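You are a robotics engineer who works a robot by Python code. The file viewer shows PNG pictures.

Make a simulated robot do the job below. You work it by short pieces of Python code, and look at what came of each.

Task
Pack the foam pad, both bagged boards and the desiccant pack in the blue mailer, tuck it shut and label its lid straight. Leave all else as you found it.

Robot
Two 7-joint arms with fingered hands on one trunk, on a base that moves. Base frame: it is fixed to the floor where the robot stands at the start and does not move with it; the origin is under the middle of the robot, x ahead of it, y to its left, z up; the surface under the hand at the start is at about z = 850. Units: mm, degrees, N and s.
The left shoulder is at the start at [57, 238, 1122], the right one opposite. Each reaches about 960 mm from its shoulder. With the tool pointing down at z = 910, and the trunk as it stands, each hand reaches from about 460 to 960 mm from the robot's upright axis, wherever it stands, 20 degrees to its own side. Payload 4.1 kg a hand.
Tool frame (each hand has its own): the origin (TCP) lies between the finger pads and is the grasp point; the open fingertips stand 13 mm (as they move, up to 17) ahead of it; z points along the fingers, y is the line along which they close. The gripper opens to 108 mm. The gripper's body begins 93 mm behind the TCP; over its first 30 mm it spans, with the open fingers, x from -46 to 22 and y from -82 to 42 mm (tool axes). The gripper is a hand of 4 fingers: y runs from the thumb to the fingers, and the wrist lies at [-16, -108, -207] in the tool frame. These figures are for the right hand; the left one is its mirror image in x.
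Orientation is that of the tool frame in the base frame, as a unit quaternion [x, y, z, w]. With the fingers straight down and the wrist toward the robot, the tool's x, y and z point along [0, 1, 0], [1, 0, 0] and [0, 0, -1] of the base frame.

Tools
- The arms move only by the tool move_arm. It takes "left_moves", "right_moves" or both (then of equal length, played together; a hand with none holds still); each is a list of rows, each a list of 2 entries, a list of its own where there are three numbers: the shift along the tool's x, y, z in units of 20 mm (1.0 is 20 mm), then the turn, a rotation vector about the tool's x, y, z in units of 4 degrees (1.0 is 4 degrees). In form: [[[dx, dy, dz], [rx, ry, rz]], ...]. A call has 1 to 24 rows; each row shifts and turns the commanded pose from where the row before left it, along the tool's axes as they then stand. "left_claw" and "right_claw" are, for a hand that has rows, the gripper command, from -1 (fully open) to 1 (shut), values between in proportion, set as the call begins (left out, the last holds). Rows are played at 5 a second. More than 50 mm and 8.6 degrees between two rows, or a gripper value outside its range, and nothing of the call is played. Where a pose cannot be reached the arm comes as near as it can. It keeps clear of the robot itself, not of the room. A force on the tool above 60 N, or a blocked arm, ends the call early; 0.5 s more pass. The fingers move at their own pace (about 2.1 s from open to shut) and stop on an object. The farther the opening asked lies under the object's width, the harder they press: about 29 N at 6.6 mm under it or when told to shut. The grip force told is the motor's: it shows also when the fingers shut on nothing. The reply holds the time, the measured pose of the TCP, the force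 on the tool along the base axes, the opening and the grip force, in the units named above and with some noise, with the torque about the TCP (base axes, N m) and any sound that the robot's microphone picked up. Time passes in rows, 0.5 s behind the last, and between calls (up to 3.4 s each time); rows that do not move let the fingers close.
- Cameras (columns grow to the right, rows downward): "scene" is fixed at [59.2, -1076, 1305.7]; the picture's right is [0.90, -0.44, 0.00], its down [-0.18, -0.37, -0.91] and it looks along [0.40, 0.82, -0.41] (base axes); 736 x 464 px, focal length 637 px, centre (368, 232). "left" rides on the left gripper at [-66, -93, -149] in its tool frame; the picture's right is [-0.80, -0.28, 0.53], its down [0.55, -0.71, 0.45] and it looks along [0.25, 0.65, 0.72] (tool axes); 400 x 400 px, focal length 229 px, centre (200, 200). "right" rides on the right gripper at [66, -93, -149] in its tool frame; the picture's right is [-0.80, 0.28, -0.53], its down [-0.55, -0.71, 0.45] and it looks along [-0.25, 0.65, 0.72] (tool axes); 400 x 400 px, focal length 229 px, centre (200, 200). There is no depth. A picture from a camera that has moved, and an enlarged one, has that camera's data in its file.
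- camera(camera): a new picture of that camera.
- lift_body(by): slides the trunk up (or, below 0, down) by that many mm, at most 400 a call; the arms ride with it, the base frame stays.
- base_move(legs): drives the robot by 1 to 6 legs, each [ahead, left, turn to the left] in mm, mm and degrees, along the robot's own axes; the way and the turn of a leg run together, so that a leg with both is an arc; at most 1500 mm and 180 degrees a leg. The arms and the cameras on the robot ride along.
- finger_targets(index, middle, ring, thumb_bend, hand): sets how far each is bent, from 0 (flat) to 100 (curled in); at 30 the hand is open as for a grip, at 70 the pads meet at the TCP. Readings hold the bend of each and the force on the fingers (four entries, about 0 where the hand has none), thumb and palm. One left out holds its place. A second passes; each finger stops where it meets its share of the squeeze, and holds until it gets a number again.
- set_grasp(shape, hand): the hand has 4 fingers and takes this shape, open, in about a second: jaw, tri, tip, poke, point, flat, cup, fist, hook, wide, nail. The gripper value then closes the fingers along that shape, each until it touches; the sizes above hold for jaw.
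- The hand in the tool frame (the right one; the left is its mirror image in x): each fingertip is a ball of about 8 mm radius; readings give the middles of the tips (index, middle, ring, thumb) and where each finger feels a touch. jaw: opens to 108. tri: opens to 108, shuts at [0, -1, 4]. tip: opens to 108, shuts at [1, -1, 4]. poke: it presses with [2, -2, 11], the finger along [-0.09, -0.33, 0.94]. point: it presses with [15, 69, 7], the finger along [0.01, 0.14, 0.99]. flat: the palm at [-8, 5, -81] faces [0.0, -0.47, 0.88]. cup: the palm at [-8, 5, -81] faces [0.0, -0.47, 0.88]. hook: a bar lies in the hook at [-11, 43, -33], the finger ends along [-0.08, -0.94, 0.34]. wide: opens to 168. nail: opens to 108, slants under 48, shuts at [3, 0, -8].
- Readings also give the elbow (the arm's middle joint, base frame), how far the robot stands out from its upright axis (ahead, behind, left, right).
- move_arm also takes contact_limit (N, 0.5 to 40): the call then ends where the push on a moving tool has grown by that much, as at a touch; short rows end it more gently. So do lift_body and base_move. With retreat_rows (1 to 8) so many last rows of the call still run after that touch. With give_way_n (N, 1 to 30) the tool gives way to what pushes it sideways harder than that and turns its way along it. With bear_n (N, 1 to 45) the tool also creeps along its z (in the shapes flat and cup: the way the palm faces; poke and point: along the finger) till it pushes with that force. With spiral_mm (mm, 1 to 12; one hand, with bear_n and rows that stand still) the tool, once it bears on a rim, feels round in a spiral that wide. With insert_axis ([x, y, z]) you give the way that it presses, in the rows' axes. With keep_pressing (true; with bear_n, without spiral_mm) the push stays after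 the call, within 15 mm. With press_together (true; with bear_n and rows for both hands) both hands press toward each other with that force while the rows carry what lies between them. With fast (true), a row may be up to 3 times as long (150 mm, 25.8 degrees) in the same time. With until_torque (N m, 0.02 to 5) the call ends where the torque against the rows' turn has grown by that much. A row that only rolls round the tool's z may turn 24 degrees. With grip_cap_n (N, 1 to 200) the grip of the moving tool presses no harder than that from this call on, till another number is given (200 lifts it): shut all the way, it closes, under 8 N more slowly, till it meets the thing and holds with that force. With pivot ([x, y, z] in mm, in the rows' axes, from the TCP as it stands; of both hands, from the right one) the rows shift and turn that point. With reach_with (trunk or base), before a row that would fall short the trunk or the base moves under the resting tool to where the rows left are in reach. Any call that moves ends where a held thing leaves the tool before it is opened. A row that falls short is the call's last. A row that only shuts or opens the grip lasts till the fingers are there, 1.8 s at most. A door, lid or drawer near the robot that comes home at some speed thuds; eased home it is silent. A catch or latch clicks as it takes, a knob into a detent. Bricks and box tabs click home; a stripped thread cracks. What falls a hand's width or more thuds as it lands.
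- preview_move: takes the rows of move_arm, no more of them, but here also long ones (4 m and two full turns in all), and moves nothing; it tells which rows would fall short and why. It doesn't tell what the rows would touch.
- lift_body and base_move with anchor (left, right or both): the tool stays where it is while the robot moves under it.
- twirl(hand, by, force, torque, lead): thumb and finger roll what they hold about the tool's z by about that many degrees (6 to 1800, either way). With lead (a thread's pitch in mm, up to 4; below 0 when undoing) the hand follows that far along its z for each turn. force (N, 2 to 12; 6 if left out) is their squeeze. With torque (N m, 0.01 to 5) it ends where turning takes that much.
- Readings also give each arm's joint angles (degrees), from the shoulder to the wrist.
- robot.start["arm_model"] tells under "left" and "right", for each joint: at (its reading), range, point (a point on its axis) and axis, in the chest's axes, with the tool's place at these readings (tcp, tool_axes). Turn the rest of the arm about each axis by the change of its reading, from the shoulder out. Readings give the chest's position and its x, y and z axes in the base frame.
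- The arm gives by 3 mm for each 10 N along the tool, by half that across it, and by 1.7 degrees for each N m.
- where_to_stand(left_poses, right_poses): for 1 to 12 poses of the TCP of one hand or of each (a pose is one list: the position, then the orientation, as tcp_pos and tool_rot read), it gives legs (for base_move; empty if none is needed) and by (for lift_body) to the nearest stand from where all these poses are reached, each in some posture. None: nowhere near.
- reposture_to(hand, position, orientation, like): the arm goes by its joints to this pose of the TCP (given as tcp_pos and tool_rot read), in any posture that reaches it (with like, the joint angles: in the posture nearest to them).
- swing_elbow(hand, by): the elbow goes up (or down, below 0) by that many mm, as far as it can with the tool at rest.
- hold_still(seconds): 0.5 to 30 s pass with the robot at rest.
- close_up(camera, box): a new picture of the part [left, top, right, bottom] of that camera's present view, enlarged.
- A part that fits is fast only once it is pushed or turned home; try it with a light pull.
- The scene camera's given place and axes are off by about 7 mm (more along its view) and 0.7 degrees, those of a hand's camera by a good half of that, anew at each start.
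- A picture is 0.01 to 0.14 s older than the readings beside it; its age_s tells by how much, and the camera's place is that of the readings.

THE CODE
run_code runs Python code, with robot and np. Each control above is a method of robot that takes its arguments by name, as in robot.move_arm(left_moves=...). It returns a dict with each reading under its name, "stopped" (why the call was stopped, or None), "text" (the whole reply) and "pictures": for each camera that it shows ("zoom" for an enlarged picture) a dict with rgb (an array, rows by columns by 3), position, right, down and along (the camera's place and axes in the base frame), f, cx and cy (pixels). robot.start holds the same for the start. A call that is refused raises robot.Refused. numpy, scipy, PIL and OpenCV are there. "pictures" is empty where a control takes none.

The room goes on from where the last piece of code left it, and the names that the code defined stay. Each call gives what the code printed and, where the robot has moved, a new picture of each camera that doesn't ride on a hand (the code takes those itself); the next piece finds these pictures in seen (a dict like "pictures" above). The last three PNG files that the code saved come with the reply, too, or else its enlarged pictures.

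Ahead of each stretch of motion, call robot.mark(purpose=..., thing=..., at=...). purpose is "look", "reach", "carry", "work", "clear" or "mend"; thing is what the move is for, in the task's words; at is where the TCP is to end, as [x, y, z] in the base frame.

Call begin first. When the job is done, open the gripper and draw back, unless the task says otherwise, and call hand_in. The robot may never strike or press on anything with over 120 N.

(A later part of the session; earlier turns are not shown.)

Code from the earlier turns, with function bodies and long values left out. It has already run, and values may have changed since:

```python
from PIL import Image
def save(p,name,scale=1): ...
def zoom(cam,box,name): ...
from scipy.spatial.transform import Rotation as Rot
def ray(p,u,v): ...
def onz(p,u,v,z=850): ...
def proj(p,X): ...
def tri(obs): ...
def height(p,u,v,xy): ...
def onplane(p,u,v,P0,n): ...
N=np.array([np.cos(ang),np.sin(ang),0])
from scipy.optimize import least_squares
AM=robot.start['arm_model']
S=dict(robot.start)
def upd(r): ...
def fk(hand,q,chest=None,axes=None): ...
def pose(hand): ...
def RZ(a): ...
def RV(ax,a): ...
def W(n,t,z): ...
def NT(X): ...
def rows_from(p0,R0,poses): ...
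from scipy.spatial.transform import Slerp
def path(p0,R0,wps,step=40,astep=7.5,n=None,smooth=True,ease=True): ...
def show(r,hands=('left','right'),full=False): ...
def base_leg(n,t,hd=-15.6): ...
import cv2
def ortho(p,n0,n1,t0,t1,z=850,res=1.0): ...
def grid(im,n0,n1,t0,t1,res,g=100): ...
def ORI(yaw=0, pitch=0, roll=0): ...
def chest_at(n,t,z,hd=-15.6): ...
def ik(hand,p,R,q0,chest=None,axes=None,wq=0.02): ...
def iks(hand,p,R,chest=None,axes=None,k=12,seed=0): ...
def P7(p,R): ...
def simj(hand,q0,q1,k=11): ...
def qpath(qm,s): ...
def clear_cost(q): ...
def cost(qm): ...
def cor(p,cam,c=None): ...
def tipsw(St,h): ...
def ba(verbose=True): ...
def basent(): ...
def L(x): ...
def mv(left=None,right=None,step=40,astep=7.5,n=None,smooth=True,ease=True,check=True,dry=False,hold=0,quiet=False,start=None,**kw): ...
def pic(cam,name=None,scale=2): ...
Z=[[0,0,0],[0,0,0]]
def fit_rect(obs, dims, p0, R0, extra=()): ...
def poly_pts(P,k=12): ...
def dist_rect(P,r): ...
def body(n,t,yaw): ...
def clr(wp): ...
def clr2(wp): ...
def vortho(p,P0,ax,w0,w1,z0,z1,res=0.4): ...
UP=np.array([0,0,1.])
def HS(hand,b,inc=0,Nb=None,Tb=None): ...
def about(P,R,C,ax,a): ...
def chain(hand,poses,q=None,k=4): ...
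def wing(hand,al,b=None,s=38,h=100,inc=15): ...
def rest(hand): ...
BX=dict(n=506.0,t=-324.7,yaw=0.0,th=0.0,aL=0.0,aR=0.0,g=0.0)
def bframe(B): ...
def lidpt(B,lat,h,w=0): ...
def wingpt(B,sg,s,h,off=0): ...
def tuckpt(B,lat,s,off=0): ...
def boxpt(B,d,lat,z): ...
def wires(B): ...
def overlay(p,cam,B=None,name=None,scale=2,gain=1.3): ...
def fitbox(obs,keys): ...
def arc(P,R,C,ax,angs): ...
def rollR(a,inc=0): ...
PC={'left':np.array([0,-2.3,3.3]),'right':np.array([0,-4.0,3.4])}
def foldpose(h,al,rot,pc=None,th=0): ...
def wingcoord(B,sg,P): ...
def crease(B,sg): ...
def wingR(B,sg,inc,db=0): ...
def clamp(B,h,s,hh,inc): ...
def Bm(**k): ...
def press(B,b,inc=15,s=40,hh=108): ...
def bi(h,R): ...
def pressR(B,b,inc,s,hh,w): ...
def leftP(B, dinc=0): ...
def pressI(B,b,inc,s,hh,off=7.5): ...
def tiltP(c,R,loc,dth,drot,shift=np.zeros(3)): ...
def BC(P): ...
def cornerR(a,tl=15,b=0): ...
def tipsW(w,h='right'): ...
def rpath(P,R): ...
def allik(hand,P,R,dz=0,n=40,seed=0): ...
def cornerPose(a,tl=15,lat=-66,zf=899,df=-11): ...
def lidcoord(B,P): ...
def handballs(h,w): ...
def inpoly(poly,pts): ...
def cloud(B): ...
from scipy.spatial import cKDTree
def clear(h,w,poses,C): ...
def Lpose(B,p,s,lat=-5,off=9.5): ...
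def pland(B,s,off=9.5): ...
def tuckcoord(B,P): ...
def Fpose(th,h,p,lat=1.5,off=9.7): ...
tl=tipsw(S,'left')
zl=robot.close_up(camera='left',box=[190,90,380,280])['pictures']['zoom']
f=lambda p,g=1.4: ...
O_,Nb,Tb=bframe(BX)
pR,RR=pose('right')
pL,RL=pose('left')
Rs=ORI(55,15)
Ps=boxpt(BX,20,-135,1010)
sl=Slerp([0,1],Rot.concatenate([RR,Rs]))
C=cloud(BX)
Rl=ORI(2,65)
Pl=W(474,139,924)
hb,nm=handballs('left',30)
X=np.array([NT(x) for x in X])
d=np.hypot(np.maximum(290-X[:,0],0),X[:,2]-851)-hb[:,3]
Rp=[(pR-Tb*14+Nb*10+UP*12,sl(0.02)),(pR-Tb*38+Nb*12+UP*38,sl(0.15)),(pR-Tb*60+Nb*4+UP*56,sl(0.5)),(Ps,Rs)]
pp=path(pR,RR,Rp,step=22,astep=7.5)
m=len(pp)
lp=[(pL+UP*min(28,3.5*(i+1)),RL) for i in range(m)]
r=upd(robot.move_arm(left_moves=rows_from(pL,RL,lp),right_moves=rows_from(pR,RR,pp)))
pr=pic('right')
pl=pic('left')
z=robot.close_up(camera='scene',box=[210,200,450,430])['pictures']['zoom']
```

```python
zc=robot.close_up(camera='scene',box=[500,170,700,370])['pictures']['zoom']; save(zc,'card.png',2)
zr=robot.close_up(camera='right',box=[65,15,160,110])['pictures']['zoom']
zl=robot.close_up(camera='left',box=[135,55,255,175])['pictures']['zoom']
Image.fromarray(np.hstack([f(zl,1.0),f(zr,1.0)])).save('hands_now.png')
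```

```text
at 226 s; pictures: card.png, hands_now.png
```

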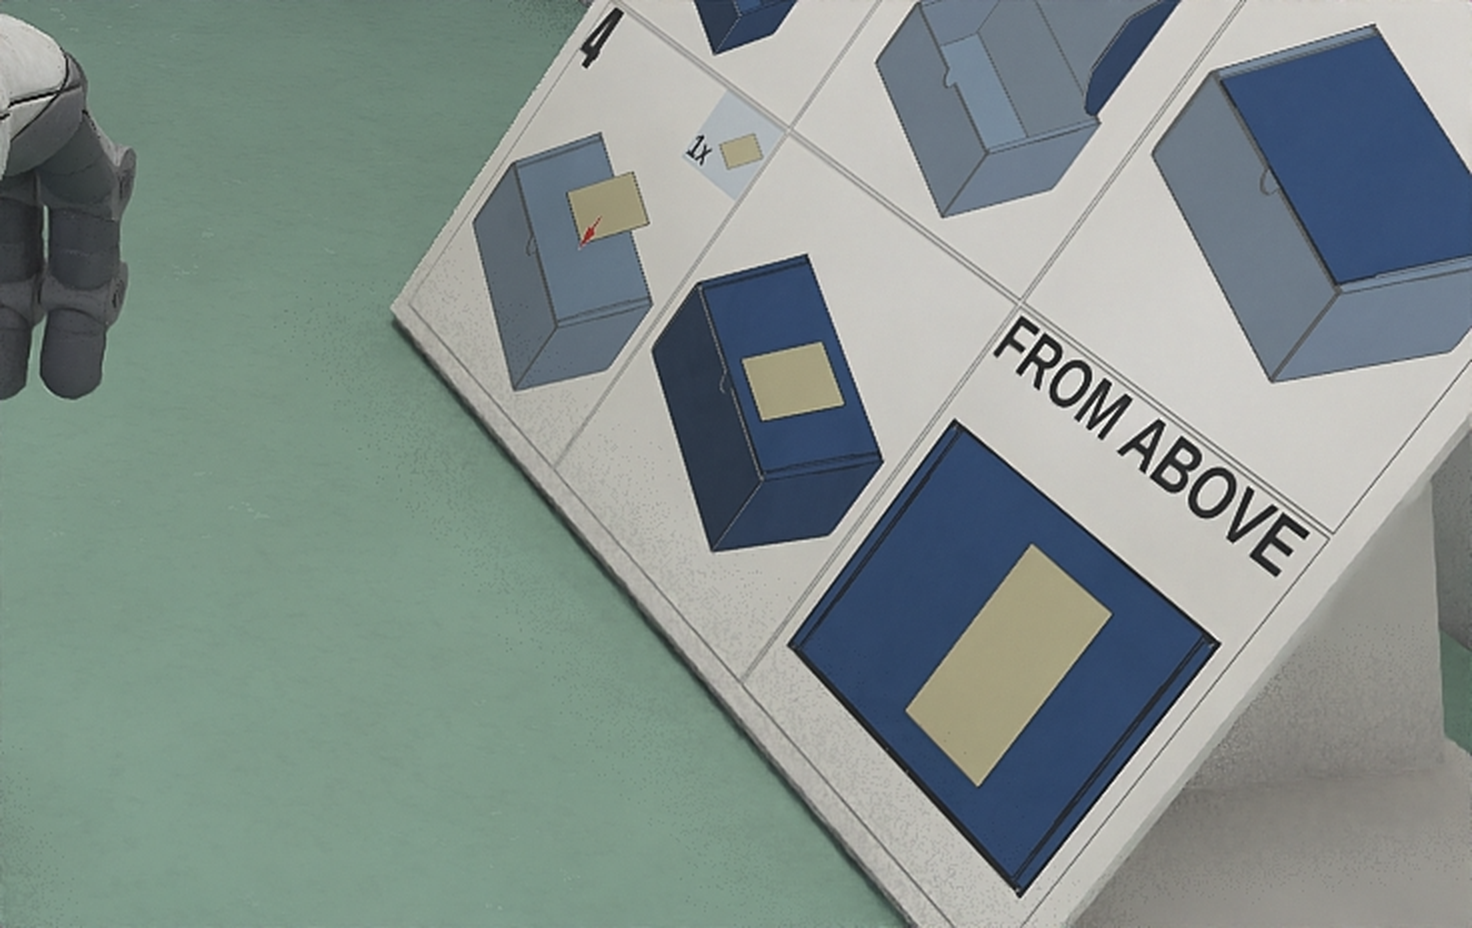

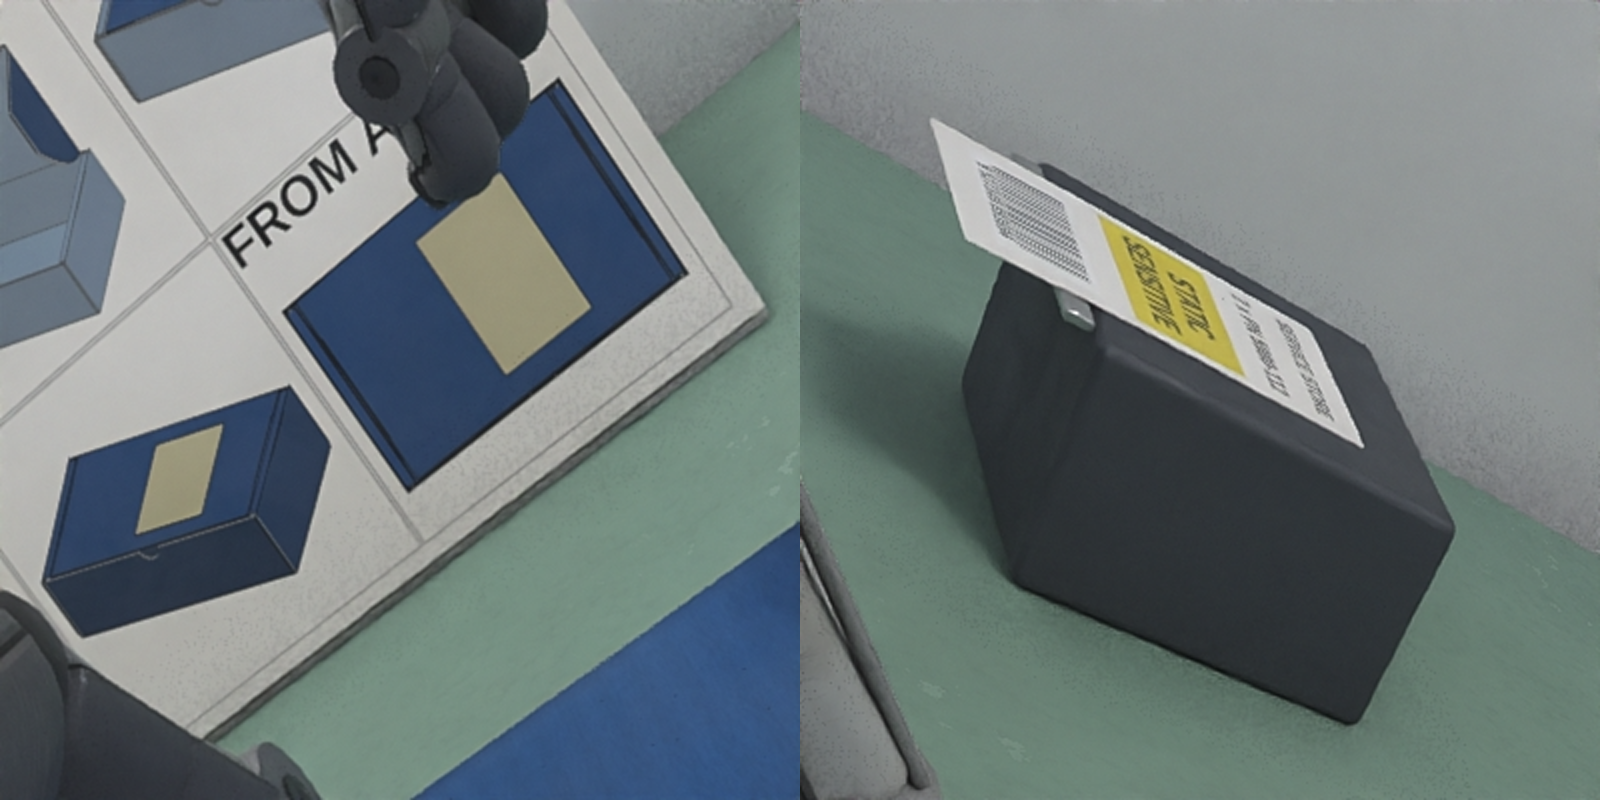

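```python
lab_r=zr; lab_r_px={'nl':(131/2,119/2),'nr':(167/2,241/2),'fr':(563/2,447/2),'fl':(510/2,327/2)}
for k,(u,v) in lab_r_px.items(): print(k,NT(onz(cor(zr,'r'),u,v,924.5)))
def jsim(h,q0,q1,w,n=10):
    hb,nm=handballs(h,w); tr=cKDTree(C[0])
    for s in np.linspace(0,1,n+1):
        q=q0+(q1-q0)*s; p,R,pts=fk(h,q); X=p+hb[:,:3]@R.T
        d=tr.query(X)[0]-hb[:,3]; Xn=np.array([NT(x) for x in X])
        dt=np.hypot(np.maximum(290-Xn[:,0],0),Xn[:,2]-851)-hb[:,3]
        zt=R[:,2]
        print('%.1f'%s,NT(p).round(),'pitch %.0f'%np.degrees(np.arccos(-zt[2])),'box %.0f'%d.min(),'table %.0f'%dt.min(),'elb',NT(pts[3]).round())
q0=np.array(S['left_joint angles'])
Rl=ORI(2,65); Ppre=W(420,137,932)
q1,e=ik('left',Ppre,Rl,[-9,7,20,96,-49,23,61]); print(q1.round(),e)
jsim('left',q0,q1,48)
q2,e=ik('left',W(440,139,990),Rl,q1); q3,e3=ik('left',boxpt(BX,112,0,1005),ORI(-1,65),[-8,1,-42,125,-76,-38,59]); print(q2.round(),q3.round(),e,e3)
jsim('left',q2,q3,0)
```

```text
nl [460.2 171.2 924.5]
nr [463.2  95.2 924.5]
fr [577.1 104.3 924.5]
fl [575.2 182.9 924.5]
[-10.   7.  20.  98. -50.  22.  62.] 0.000993474705414878
0.0 [ 345. -326.  954.] pitch 12 box 24 table 85 elb [ 86. -84. 910.]
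0.1 [ 396. -306.  959.] pitch 19 box 18 table 87 elb [ 70. -77. 904.]
0.2 [ 441. -271.  964.] pitch 27 box 17 table 89 elb [ 54. -69. 898.]
0.3 [ 478. -226.  968.] pitch 34 box 16 table 89 elb [ 36. -61. 894.]
0.4 [ 504. -173.  970.] pitch 41 box 23 table 88 elb [ 18. -53. 890.]
0.5 [ 518. -116.  970.] pitch 47 box 71 table 86 elb [ -1. -45. 887.]
0.6 [520. -58. 967.] pitch 53 box 78 table 81 elb [-20. -37. 884.]
0.7 [510.  -2. 962.] pitch 57 box 103 table 70 elb [-41. -30. 883.]
0.8 [490.  50. 954.] pitch 61 box 146 table 52 elb [-63. -22. 884.]
0.9 [459.  97. 944.] pitch 64 box 199 table 46 elb [-85. -16. 885.]
1.0 [420. 137. 932.] pitch 65 box 256 table 42 elb [-107.   -9.  888.]
[-10.  16.  14. 104. -50.  10.  71.] [ -3.   2. -47. 108. -93. -44.  82.] 0.008157168893031105 0.013364902471913478
0.0 [440. 139. 990.] pitch 65 box 256 table 91 elb [-102.   48.  901.]
0.1 [455.  92. 969.] pitch 62 box 206 table 76 elb [-97.  36. 897.]
0.2 [466.  43. 954.] pitch 60 box 157 table 65 elb [-91.  24. 893.]
0.3 [472.  -7. 943.] pitch 58 box 109 table 59 elb [-87.  11. 890.]
0.4 [473. -57. 938.] pitch 57 box 65 table 57 elb [-82.  -1. 887.]
0.5 [ 469. -106.  938.] pitch 57 box 35 table 60 elb [-78. -13. 885.]
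0.6 [ 461. -154.  943.] pitch 57 box 29 table 66 elb [-74. -26. 883.]
0.7 [ 449. -200.  952.] pitch 59 box 11 table 76 elb [-70. -38. 882.]
0.8 [ 432. -243.  966.] pitch 60 box 26 table 90 elb [-67. -50. 881.]
0.9 [ 411. -284.  984.] pitch 62 box 38 table 109 elb [-65. -62. 881.]
1.0 [ 386. -320. 1005.] pitch 65 box 58 table 129 elb [-62. -74. 881.]
at 226 s; pictures: none, as the robot has not moved
```

```python
Ppre=W(388,134,962); Rl=ORI(3,65)
q1,e=ik('left',Ppre,Rl,[-9,7,20,96,-49,23,61]); print(q1.round(),e)
jsim('left',q0,q1,48)
robot.mark(purpose='reach',thing='label',at=[float(v) for v in W(476,134,924)])
r=upd(robot.reposture_to(hand='left',position=[float(v) for v in Ppre],orientation=[float(v) for v in Rl.as_quat()],like=[float(v) for v in q1])); show(r)
pl=pic('left'); pr=pic('right')
zr=robot.close_up(camera='right',box=[45,0,160,115])['pictures']['zoom']
Image.fromarray(np.hstack([f(pl,1.1),f(zr,1.1)])).save('hands_now.png')
```

```text
[-16.   9.  18. 107. -51.  17.  67.] 0.004848696991903551
0.0 [ 345. -326.  954.] pitch 12 box 24 table 85 elb [ 86. -84. 910.]
0.1 [ 391. -303.  959.] pitch 19 box 18 table 87 elb [ 67. -75. 902.]
0.2 [ 432. -267.  964.] pitch 27 box 18 table 89 elb [ 47. -66. 896.]
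0.3 [ 464. -220.  969.] pitch 34 box 18 table 91 elb [ 26. -57. 891.]
0.4 [ 486. -166.  973.] pitch 41 box 29 table 91 elb [  4. -48. 887.]
0.5 [ 495. -108.  975.] pitch 47 box 79 table 91 elb [-19. -39. 885.]
0.6 [493. -50. 976.] pitch 53 box 90 table 90 elb [-42. -30. 883.]
0.7 [480.   5. 976.] pitch 58 box 115 table 88 elb [-67. -22. 884.]
0.8 [458.  54. 973.] pitch 61 box 157 table 80 elb [-92. -14. 886.]
0.9 [427.  97. 969.] pitch 64 box 207 table 79 elb [-118.   -7.  890.]
1.0 [388. 134. 962.] pitch 65 box 263 table 72 elb [-144.   -0.  895.]
t 229.6 stopped: None
left NT [387.5 133.2 961.6] F(nt) [-0.1 -0.8 -0.2] w 46.7 gf 0.0 ff [0.1, 0.0, 0.1, 0.0, 0.1, 0.1] q [-6.4, 74.2, -41.7, 104.3, -85.7, -59.7, 150.4] elb [ -70.5  296.5 1144. ]
right NT [ 474.1 -454.5 1011.9] F(nt) [-0.9 -0.8 -0.1] w 81.6 gf 0.0 ff [0.0, 0.0, 0.1, 0.0, 0.1, 0.0] q [84.9, 70.3, -112.2, 113.5, 4.6, -3.3, 83.3] elb [ 203.7 -825.2 1339.1]
at 230 s; pictures: scene, hands_now.png
```

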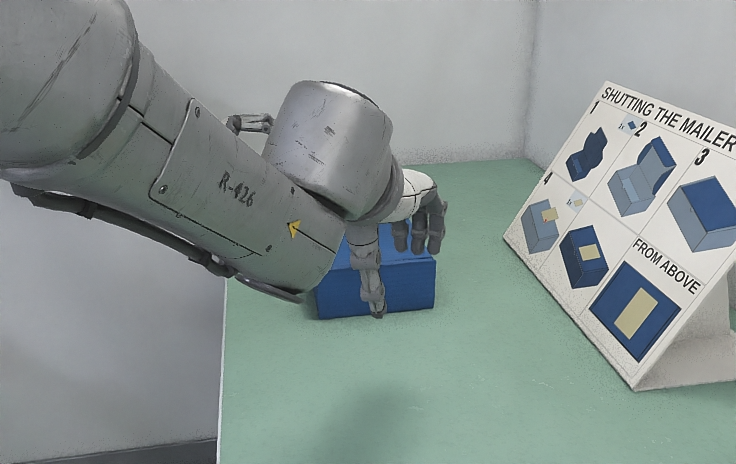

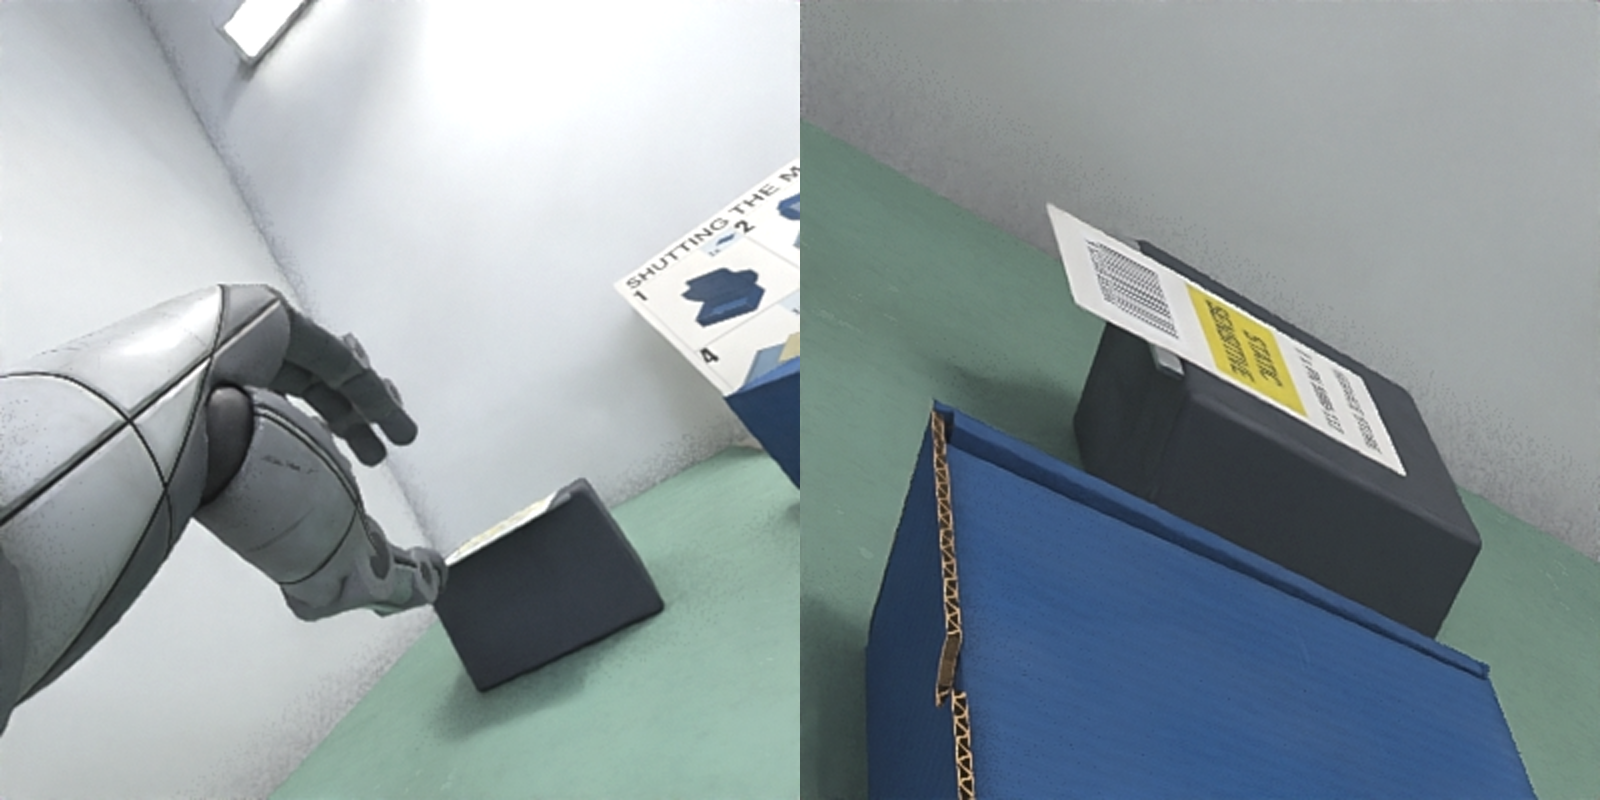

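```python
print(r['text'])
ps=pic('scene')
z=robot.close_up(camera='scene',box=[290,220,470,335])['pictures']['zoom']; save(z,'sz_now.png',2)
Image.fromarray(np.hstack([f(pr,1.3),f(pl,1.3)])).save('hands_now.png')
```

```text
clock: 229.6
left_tcp_pos: [409.0, 24.1, 961.6]
left_tool_rot: [0.658, 0.528, 0.334, 0.42]
left_ft_force: [-0.3, -0.7, -0.2]
left_torque: [-0.01, -0.01, -0.03]
left_grip_width: 46.7
left_finger_force: 0.0
left_shape: jaw
left_bend: [52.0, 52.0, 52.0, 53.0]
left_finger forces: [0.1, 0.0, 0.1, 0.0, 0.1, 0.1]
left_fingertips: [[-7.9, 32.0, 4.0], [10.5, 32.2, 4.0], [28.2, 32.0, -0.1], [3.3, -32.0, 2.8]]
left_joint angles: [-6.4, 74.2, -41.7, 104.3, -85.7, -59.7, 150.4]
left_elbow: [11.8, 304.5, 1144.0]
right_tcp_pos: [334.4, -565.2, 1011.9]
right_tool_rot: [0.427, 0.895, 0.116, 0.055]
right_ft_force: [-1.1, -0.5, -0.1]
right_torque: [0.02, -0.01, 0.0]
right_grip_width: 81.6
right_finger_force: 0.0
right_shape: jaw
right_bend: [40.0, 40.0, 41.0, 39.0]
right_finger forces: [0.0, 0.0, 0.1, 0.0, 0.1, 0.0]
right_fingertips: [[8.8, 47.4, 4.4], [-10.0, 48.2, 3.5], [-28.6, 47.8, -0.5], [-5.0, -47.8, 2.5]]
right_joint angles: [84.9, 70.3, -112.2, 113.5, 4.6, -3.3, 83.3]
right_elbow: [-25.7, -849.6, 1339.1]
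trunk travel left (down, up): [-774.0, 166.0]
robot x, y, heading: [-217.2, -254.2, -15.9]
stands out: [679.0, 289.0, 679.0, 604.0]
chest position: [-211.7, -258.2, 1267.0]
chest axes: [[0.9624, -0.2715, -0.003], [0.2715, 0.9624, -0.0007], [0.003, -0.0002, 1.0]]
at 230 s; pictures: sz_now.png, hands_now.png
```

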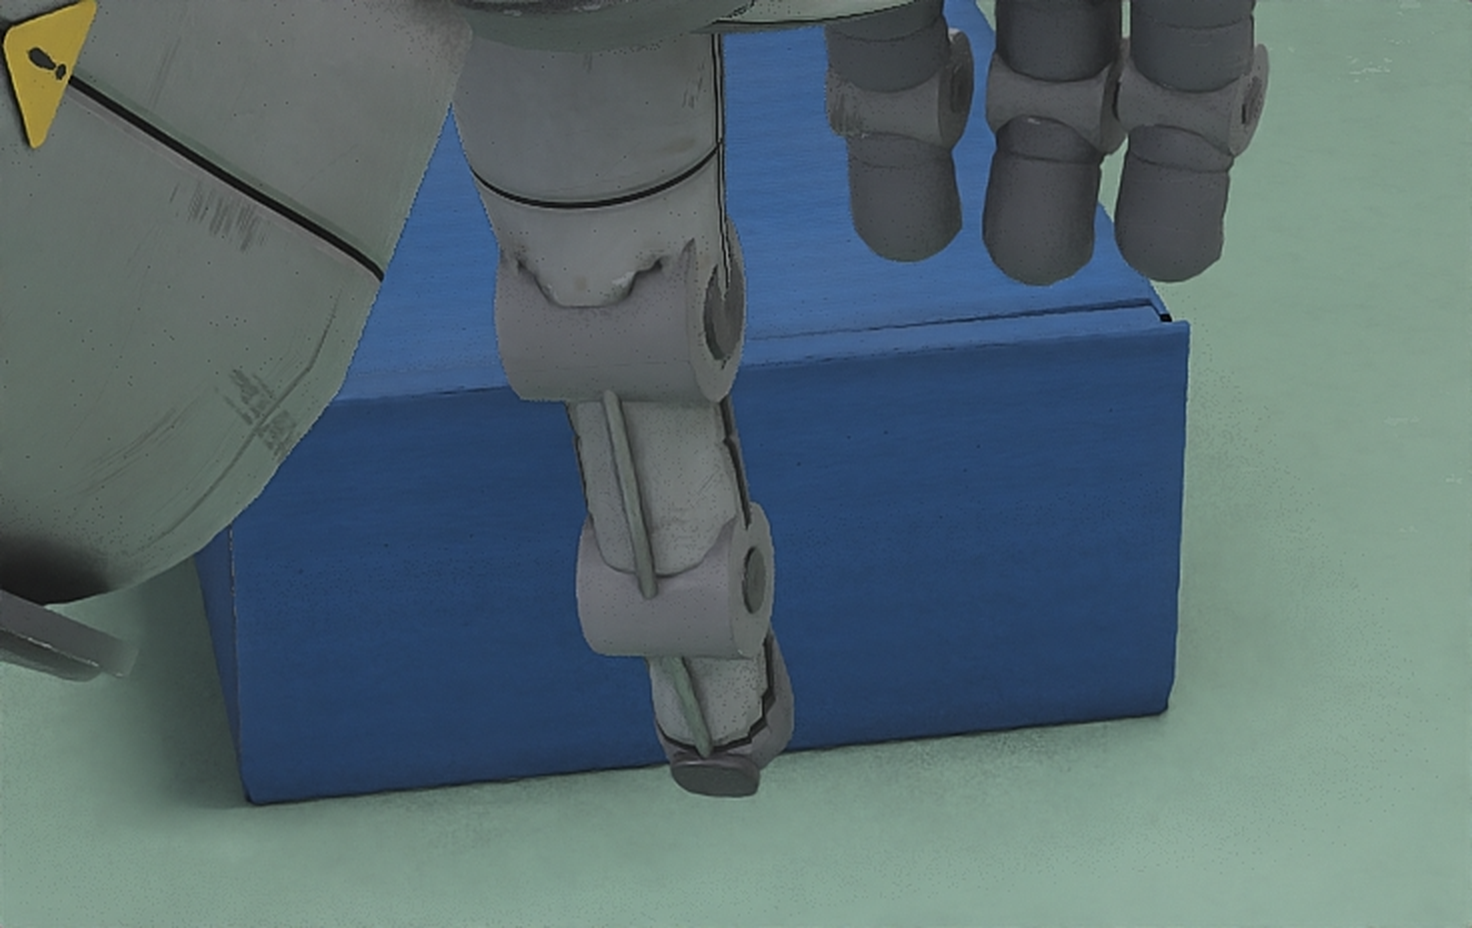

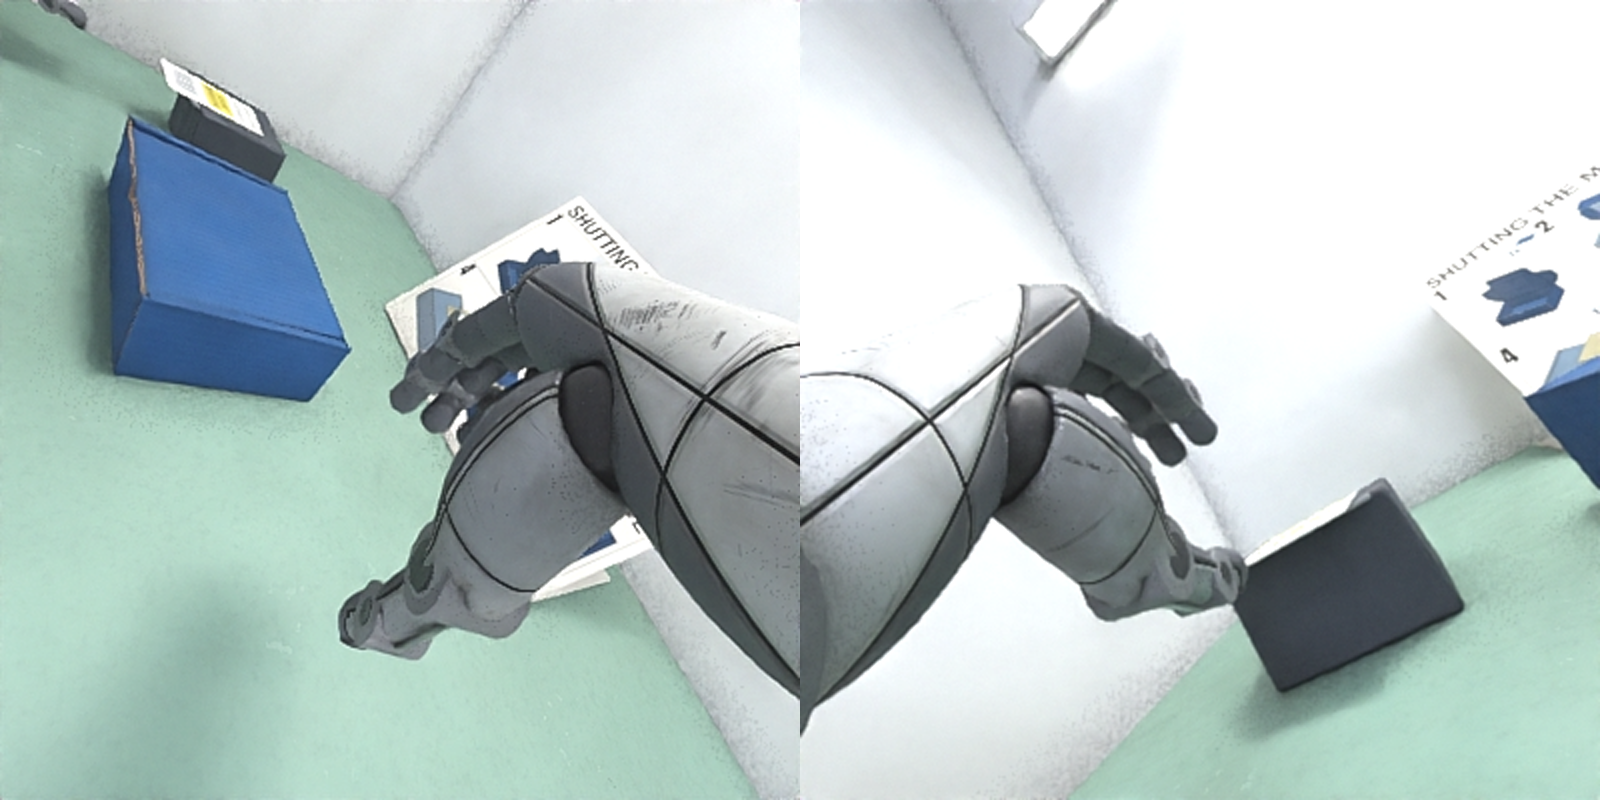

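```python
BX0=dict(BX); C0=C
BX.update(n=590.,t=-130.,yaw=0.)
obs=[(pr,'r',131/2,118/2,lambda B:boxpt(B,159,124,925)),
     (pr,'r',288/2,191/2,lambda B:boxpt(B,-1.5,124,925)),
     (pr,'r',350/2,350/2,lambda B:boxpt(B,-1.5,-124,925)),
     (pr,'r',145/2,297/2,lambda B:boxpt(B,159,-124,925)),
     (pr,'r',115/2,374/2,lambda B:boxpt(B,159,-124,851)),
     (pr,'r',310/2,401/2,lambda B:boxpt(B,-1.5,-124,851)),
     (z,'s',247/2,803/2,lambda B:boxpt(B,159.5,-124,851)),
     (z,'s',1168/2,712/2,lambda B:boxpt(B,-1.5,-124,851)),
     (z,'s',1188/2,323/2,lambda B:boxpt(B,-1.5,-124,925)),]
fitbox(obs,['n','t','yaw']); O_,Nb,Tb=bframe(BX)
for k,(u,v) in {'nl':(247/2,203/2),'nr':(275/2,303/2),'fr':(606/2,475/2),'fl':(562/2,376/2)}.items(): print(k,NT(onz(cor(zr,'r'),u,v,924.5)))
jsim('left',q0,np.array(S['left_joint angles']),48)
print('robot',basent())
```

```text
{'n': 577.2, 't': -145.6, 'yaw': -0.4, 'th': 92.5, 'aL': 89.0, 'aR': 89.0, 'g': 88.0} [-0.9 -3.4  1.   1.3  1.6 -0.5  0.2  0.3 -0.9 -0.2 -0.3  1.  -0.3 -0.7
  0.9 -1.   0.2 -0.1]
nl [459.4 174.  924.5]
nr [462.   98.2 924.5]
fr [576.9 107.  924.5]
fl [574.8 185.1 924.5]
0.0 [ 344. -324.  956.] pitch 12 box 27 table 87 elb [ 84. -82. 912.]
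0.1 [ 373. -261.  934.] pitch 17 box -4 table 62 elb [ 72. -32. 908.]
0.2 [ 395. -196.  920.] pitch 24 box -7 table 44 elb [ 57.  17. 911.]
0.3 [ 409. -132.  915.] pitch 32 box 25 table 35 elb [ 40.  65. 920.]
0.4 [418. -72. 917.] pitch 40 box 48 table 34 elb [ 21. 110. 935.]
0.5 [421. -20. 925.] pitch 48 box 52 table 39 elb [  2. 152. 957.]
0.6 [419.  24. 936.] pitch 56 box 84 table 48 elb [-16. 191. 984.]
0.7 [415.  60. 947.] pitch 61 box 126 table 57 elb [ -33.  225. 1017.]
0.8 [408.  89. 956.] pitch 65 box 171 table 65 elb [ -48.  255. 1055.]
0.9 [398. 113. 961.] pitch 66 box 217 table 70 elb [ -60.  279. 1096.]
1.0 [387. 136. 962.] pitch 65 box 265 table 71 elb [ -69.  298. 1141.]
robot (array([-140.8, -303.2]), -15.9)
at 230 s; pictures: none, as the robot has not moved
```

```python
def family(h,P,R,q,zs):
    lo,hi=np.array(AM[h]['range']).T; q=np.array(q,float)
    for zt in zs:
        q0_=q.copy()
        def res(x):
            a,Rt,pts=fk(h,x); return np.r_[a-P,np.degrees((Rot.from_matrix(Rt)*R.inv()).as_rotvec())*3,0.3*(pts[3][2]-zt),0.005*(x-q0_)]
        s=least_squares(res,np.clip(q,lo+2.1,hi-2.1),bounds=(lo+2,hi-2)); q=s.x
        print('  ',zt,q.round().astype(int),'elb',NT(fk(h,q)[2][3]).round(),'err %.1f'%np.linalg.norm(s.fun[:6]))
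    return q
qn=np.array(S['left_joint angles']); pL,RL=pose('left')
print('here'); family('left',pL,RL,qn,[1144,1100,1060,1020,980,950,925])
qp,e=ik('left',W(476,138,924),RL,qn); print('pick',qp.round(),NT(fk('left',qp)[2][3]))
family('left',W(476,138,924),RL,qp,[1100,1060,1020,980,950,925])
print('place'); qq,e=ik('left',boxpt(BX,108,0,968),ORI(0,65),qp); family('left',boxpt(BX,108,0,968),ORI(0,65),qq,[1100,1060,1020,980,950,925,900])
zl=robot.close_up(camera='left',box=[210,220,340,350])['pictures']['zoom']; save(zl,'zl.png',2)
```

```text
here
   1144 [ -5  75 -44 105 -85 -61 150] elb [ -63.  299. 1144.] err 0.0
   1100 [-14  66 -26 104 -92 -49 150] elb [-107.  278. 1100.] err 0.0
   1060 [ -19   57  -14  104 -101  -38  152] elb [-139.  251. 1060.] err 0.0
   1020 [ -21   48   -3  105 -113  -26  158] elb [-162.  214. 1020.] err 0.0
   980 [ -22   39    7  107 -130  -16  170] elb [-175.  174.  986.] err 1.7
   950 [ -22   36    9  108 -132  -13  170] elb [-177.  158.  974.] err 5.9
   925 [ -21   34   10  109 -134  -11  170] elb [-178.  146.  965.] err 9.3
pick [  7.  65. -45.  88. -89. -52. 155.] [  -8.8  270.7 1088.6]
   1100 [  9  67 -50  88 -86 -55 155] elb [   2.  275. 1100.] err 0.0
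   1060 [  1  60 -33  88 -96 -45 155] elb [ -33.  257. 1060.] err 0.0
   1020 [  -4   52  -18   88 -108  -34  159] elb [ -60.  229. 1020.] err 0.0
   980 [  -7   42   -4   90 -128  -22  170] elb [-81. 190. 980.] err 0.0
   950 [  -8   39    0   91 -131  -19  170] elb [-85. 174. 967.] err 4.4
   925 [  -8   36    2   92 -134  -16  170] elb [-87. 161. 957.] err 7.7
place
   1100 [ 47  49 -98 107 -57 -92 123] elb [ 198.  170. 1100.] err 0.0
   1060 [ 37  48 -84 107 -63 -83 117] elb [ 157.  177. 1060.] err 0.0
   1020 [ 27  46 -71 106 -68 -73 113] elb [ 113.  173. 1020.] err 0.0
   980 [ 18  41 -58 106 -73 -62 108] elb [ 67. 156. 980.] err 0.0
   950 [ 11  35 -48 105 -78 -53 105] elb [ 30. 131. 950.] err 0.0
   925 [  5  29 -39 105 -82 -44 103] elb [ -3.  99. 925.] err 0.0
   900 [  0  19 -28 104 -89 -31 101] elb [-40.  46. 900.] err 0.0
at 230 s; pictures: zl.png
```

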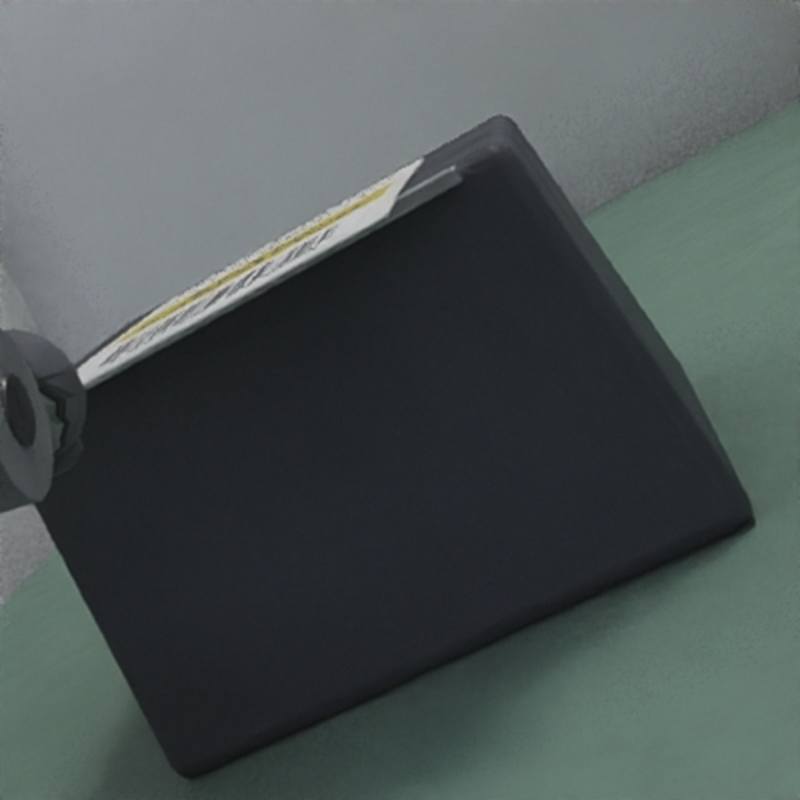

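```python
def bearing(p,cam,uvs):
    q=cor(p,cam); d=[q['along']+q['right']*(u-q['cx'])/q['f']+q['down']*(v-q['cy'])/q['f'] for u,v in uvs]
    d=[NT(x*1000)[:2] for x in d]; return NT(q['position'])[:2],np.mean([x/np.linalg.norm(x) for x in d],0)
Ls=[bearing(pr,'r',[(533/2,0),(395/2,190/2)]),bearing(pl,'l',[(135/2,0),(270/2,265/2),(420/2,500/2)]),bearing(ps,'s',[(541,0),(525,150)])]
A=np.array([[-d[1],d[0]] for o,d in Ls]); b=np.array([np.dot([-d[1],d[0]],o) for o,d in Ls]); x=np.linalg.lstsq(A,b,rcond=None)[0]; print('wall corner',x.round(),(A@x-b).round())
def tri2(obs):
    A=[];b=[]
    for p,cam,u,v in obs:
        q=cor(p,cam); d=q['along']+q['right']*(u-q['cx'])/q['f']+q['down']*(v-q['cy'])/q['f']; d/=np.linalg.norm(d)
        M=np.eye(3)-np.outer(d,d); A.append(M); b.append(M@q['position'])
    A=np.vstack(A); b=np.concatenate(b); X=np.linalg.lstsq(A,b,rcond=None)[0]; return X,np.abs(A@X-b).max()
for nm,o in {'nr':[(zr,'r',275/2,303/2),(zl,'l',386/2,216/2)],'fr':[(zr,'r',606/2,475/2),(zl,'l',424/2,157/2)]}.items():
    X,e=tri2(o); print(nm,NT(X),round(e,1))
robot.mark(purpose='mend',thing='left elbow, away from the wall',at=S['left_tcp_pos'])
r=upd(robot.swing_elbow(hand='left',by=-110)); show(r,hands=('left',)); print(S['stands out'] if 'stands out' in S else '')
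```

```text
wall corner [999. 398.] [-4.  1.  3.]
nr [462.3  99.9 923.6] 0.3
fr [575.7 103.6 925.1] 0.5
t 231.1 stopped: None
left NT [387.6 134.5 961.7] F(nt) [ 0.   0.  -0.3] w 46.7 gf 0.2 ff [0.1, 0.0, 0.0, 0.0, 0.0, 0.1] q [-20.8, 50.1, -5.4, 104.3, -109.6, -29.0, 156.0] elb [-162.4  220.1 1030.6]
[679.0, 289.0, 604.0, 604.0]
at 231 s; pictures: scene
```

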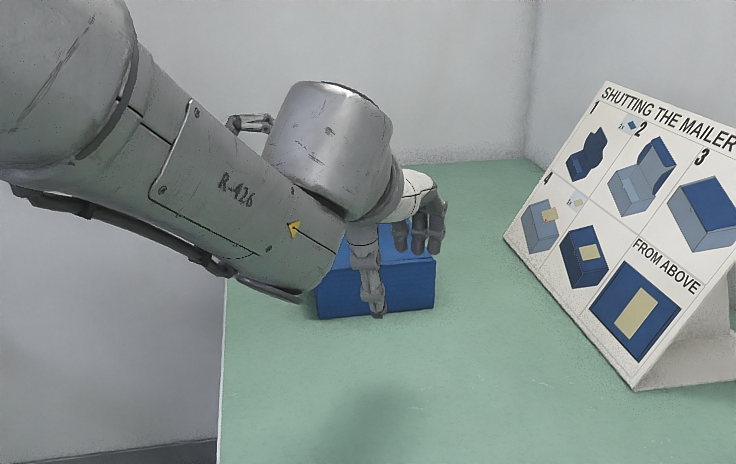

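```python
def fkax(hand,q):
    m=AM[hand]; R=np.eye(3); t=np.zeros(3); ax=[]
    for i in range(7):
        p=R@np.array(m['point'][i])+t; a=R@np.array(m['axis'][i]); a/=np.linalg.norm(a); ax.append(a)
        Ri=Rot.from_rotvec(a*np.radians(q[i]-m['at'][i])).as_matrix(); R=Ri@R; t=Ri@(t-p)+p
    Ca=np.array(S['chest axes']).T; return np.array([Ca@a for a in ax])
q=S['right_joint angles']; pts=fk('right',q)[2]; ax=fkax('right',q)
ps=pic('scene'); im=cv2.resize(ps['rgb'],None,fx=2,fy=2); cs=cor(ps,'s')
for i,c in((4,(0,255,0)),(5,(255,0,0)),(6,(0,80,255))):
    for k in range(-120,121,20):
        u,v=proj(cs,pts[5]+ax[i]*k)*2; cv2.circle(im,(int(u),int(v)),5 if k>0 else 2,c,-1)
Image.fromarray(im).save('sz_now.png')
Rl=ORI(2,65); Ppick=W(478,139,924)-Rl.apply(PC['left'])
qp,e=ik('left',Ppick,Rl,S['left_joint angles']); pts=fk('left',qp)[2]; ax=fkax('left',qp)
print(qp.round(),NT(pts[5]),[NT(a*100) for a in ax[4:]])
print(AM['left']['axis'][5],AM['right']['axis'][5],AM['left']['at'],AM['right']['at'])
```

```text
[  -6.   49.  -13.   89. -115.  -29.  164.] [242.2 146.9 916.8] [array([-95.6,  10.4,  27.4]), array([  2.5,  96.1, -27.7]), array([-97.8,  -3.4, -20.8])]
[0.2353, -0.9139, 0.3309] [-0.6338, 0.6076, -0.4788] [-35.94, 6.21, -13.29, 83.27, 27.14, -37.6, 26.65] [46.79, 83.09, -8.26, 128.93, -97.83, 96.54, -127.47]
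at 231 s; pictures: sz_now.png
```

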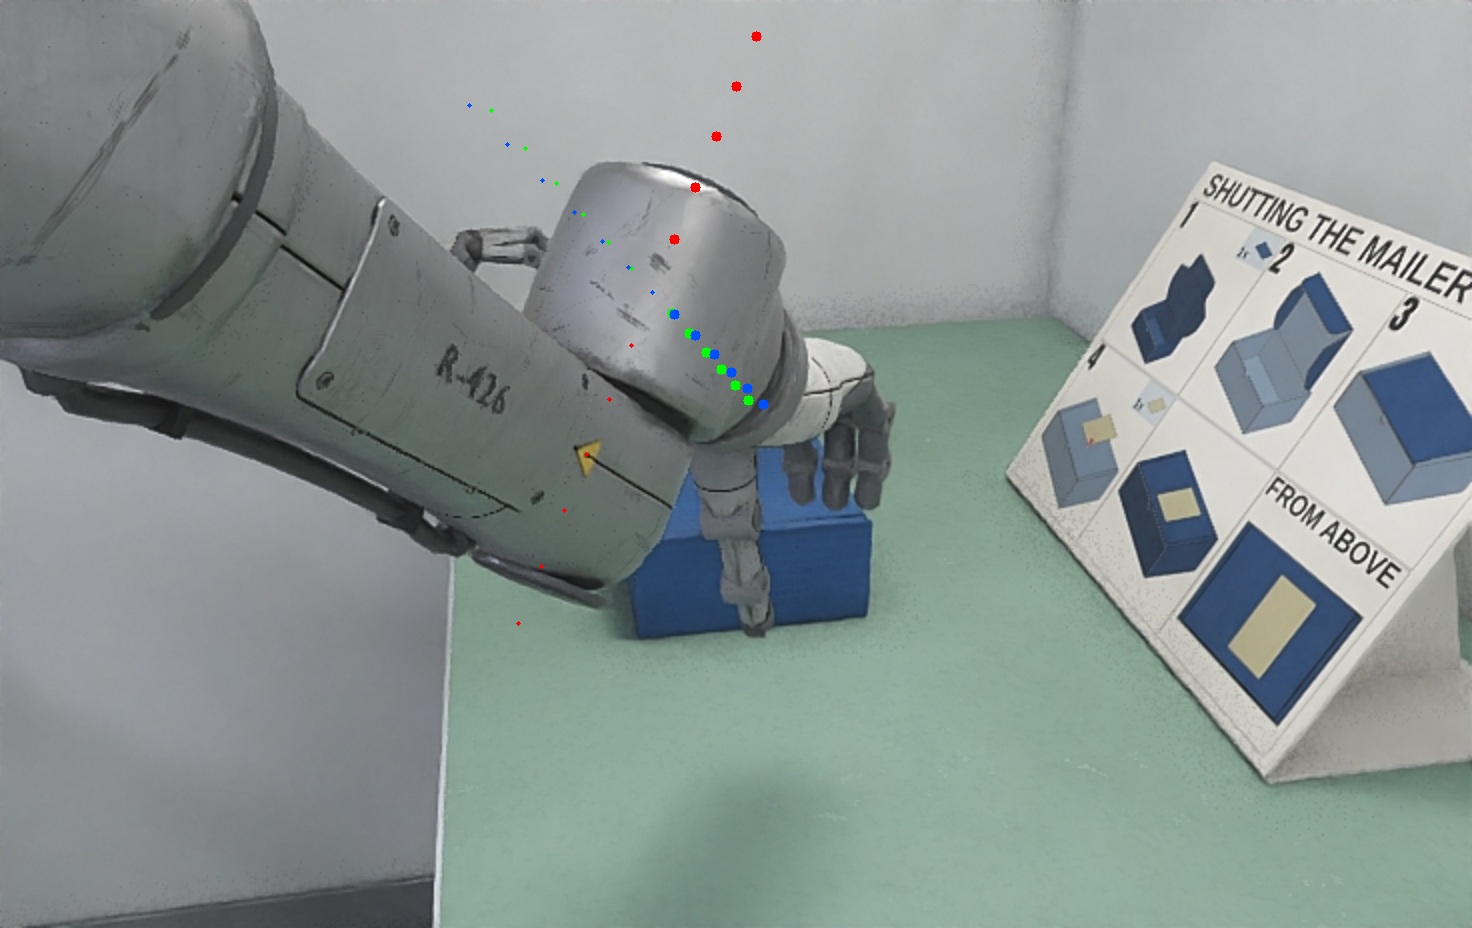

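```python
Lp=[(Ppick-N*52+UP*6,Rl),(Ppick-N*25+UP*1,Rl),(Ppick,Rl)]
robot.mark(purpose='reach',thing='label',at=[float(v) for v in Ppick])
r=mv(left=Lp,step=16,astep=4,left_claw=0.3); print(S['stands out'])
print([NT(t_) for t_ in tipsw(S,'left')])
pl=pic('left'); pr=pic('right')
zr=robot.close_up(camera='right',box=[45,0,160,115])['pictures']['zoom']
zl=robot.close_up(camera='left',box=[120,150,330,360])['pictures']['zoom']
Image.fromarray(np.hstack([f(zl,1.3),f(zr,1.2)])).save('hands_now.png')
```

```text
t 233.1 stopped: None
  > left joints allow a turn about the tool's z of: [150.0, -210.0]
left NT [475.7 138.5 925.9] F(nt) [0.4 0.4 0. ] w 38.2 gf 0.0 ff [0.1, 0.0, 0.0, 0.1, 0.0, 0.1] q [-5.8, 49.5, -13.2, 88.9, -115.1, -29.6, 163.2] elb [ -73.   219.7 1011.6]
[679.0, 289.0, 603.0, 604.0]
[array([490.6, 131.1, 949. ]), array([489.9, 149.2, 948.5]), array([487. , 166.8, 951. ]), array([466.8, 139.9, 899.7])]
at 233 s; pictures: scene, hands_now.png
```

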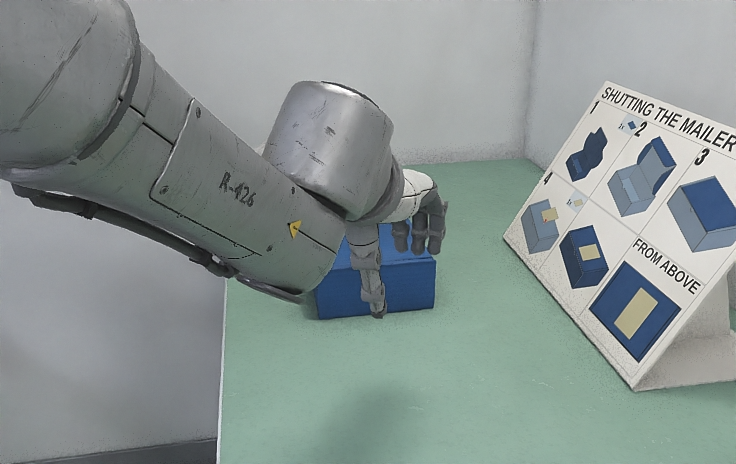

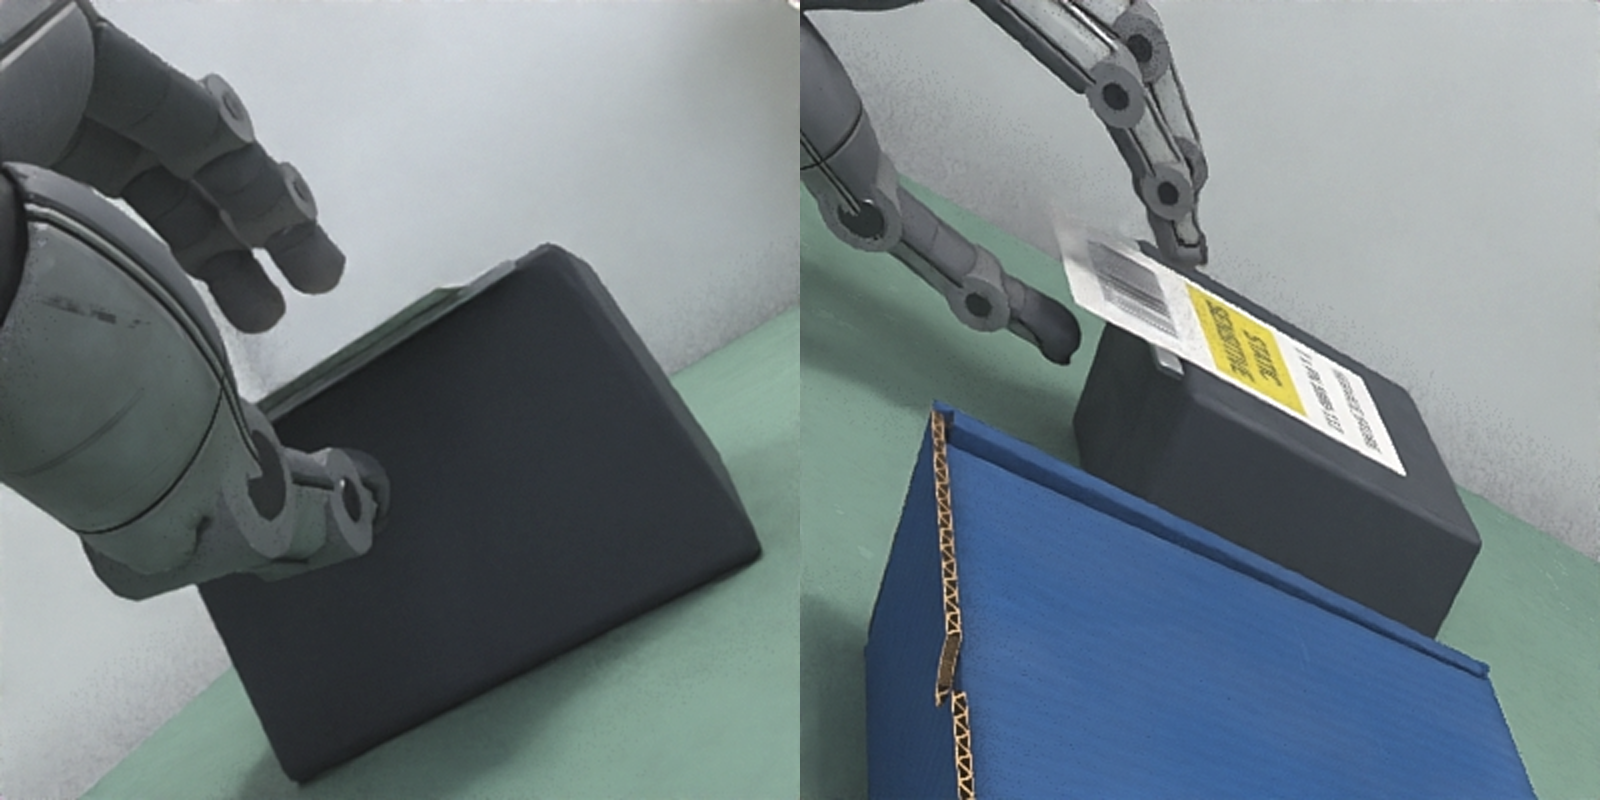

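```python
robot.mark(purpose='reach',thing='label',at=S['left_tcp_pos'])
r=upd(robot.move_arm(left_moves=[Z],left_claw=1,grip_cap_n=10)); show(r,hands=('left',))
print(S['left_fingertips'],S['left_touch'])
zr=robot.close_up(camera='right',box=[45,0,160,115])['pictures']['zoom']
zl=robot.close_up(camera='left',box=[120,150,330,360])['pictures']['zoom']
Image.fromarray(np.hstack([f(zl,1.3),f(zr,1.2)])).save('hands_now.png')
```

```text
t 235.4 stopped: None
  > left joints allow a turn about the tool's z of: [150.0, -210.0]
left NT [475.3 137.  928.4] F(nt) [ 2.  -0.1  4. ] w 1.2 gf 10.4 ff [5.2, 3.0, 2.9, 0.1, 6.9, 0.1] q [-5.7, 49.5, -13.1, 88.9, -115.2, -29.7, 163.2] elb [ -68.7  219.7 1010.6]
[[-7.4, 5.6, 3.4], [9.8, 5.5, 4.4], [26.3, 2.8, -0.3], [-1.3, -8.6, 2.0]] [[-9.2, 0.0, 5.9], [8.7, 1.1, 7.3], [27.2, -2.1, 3.1], [-1.0, -5.7, -3.7]]
at 235 s; pictures: scene, hands_now.png
```

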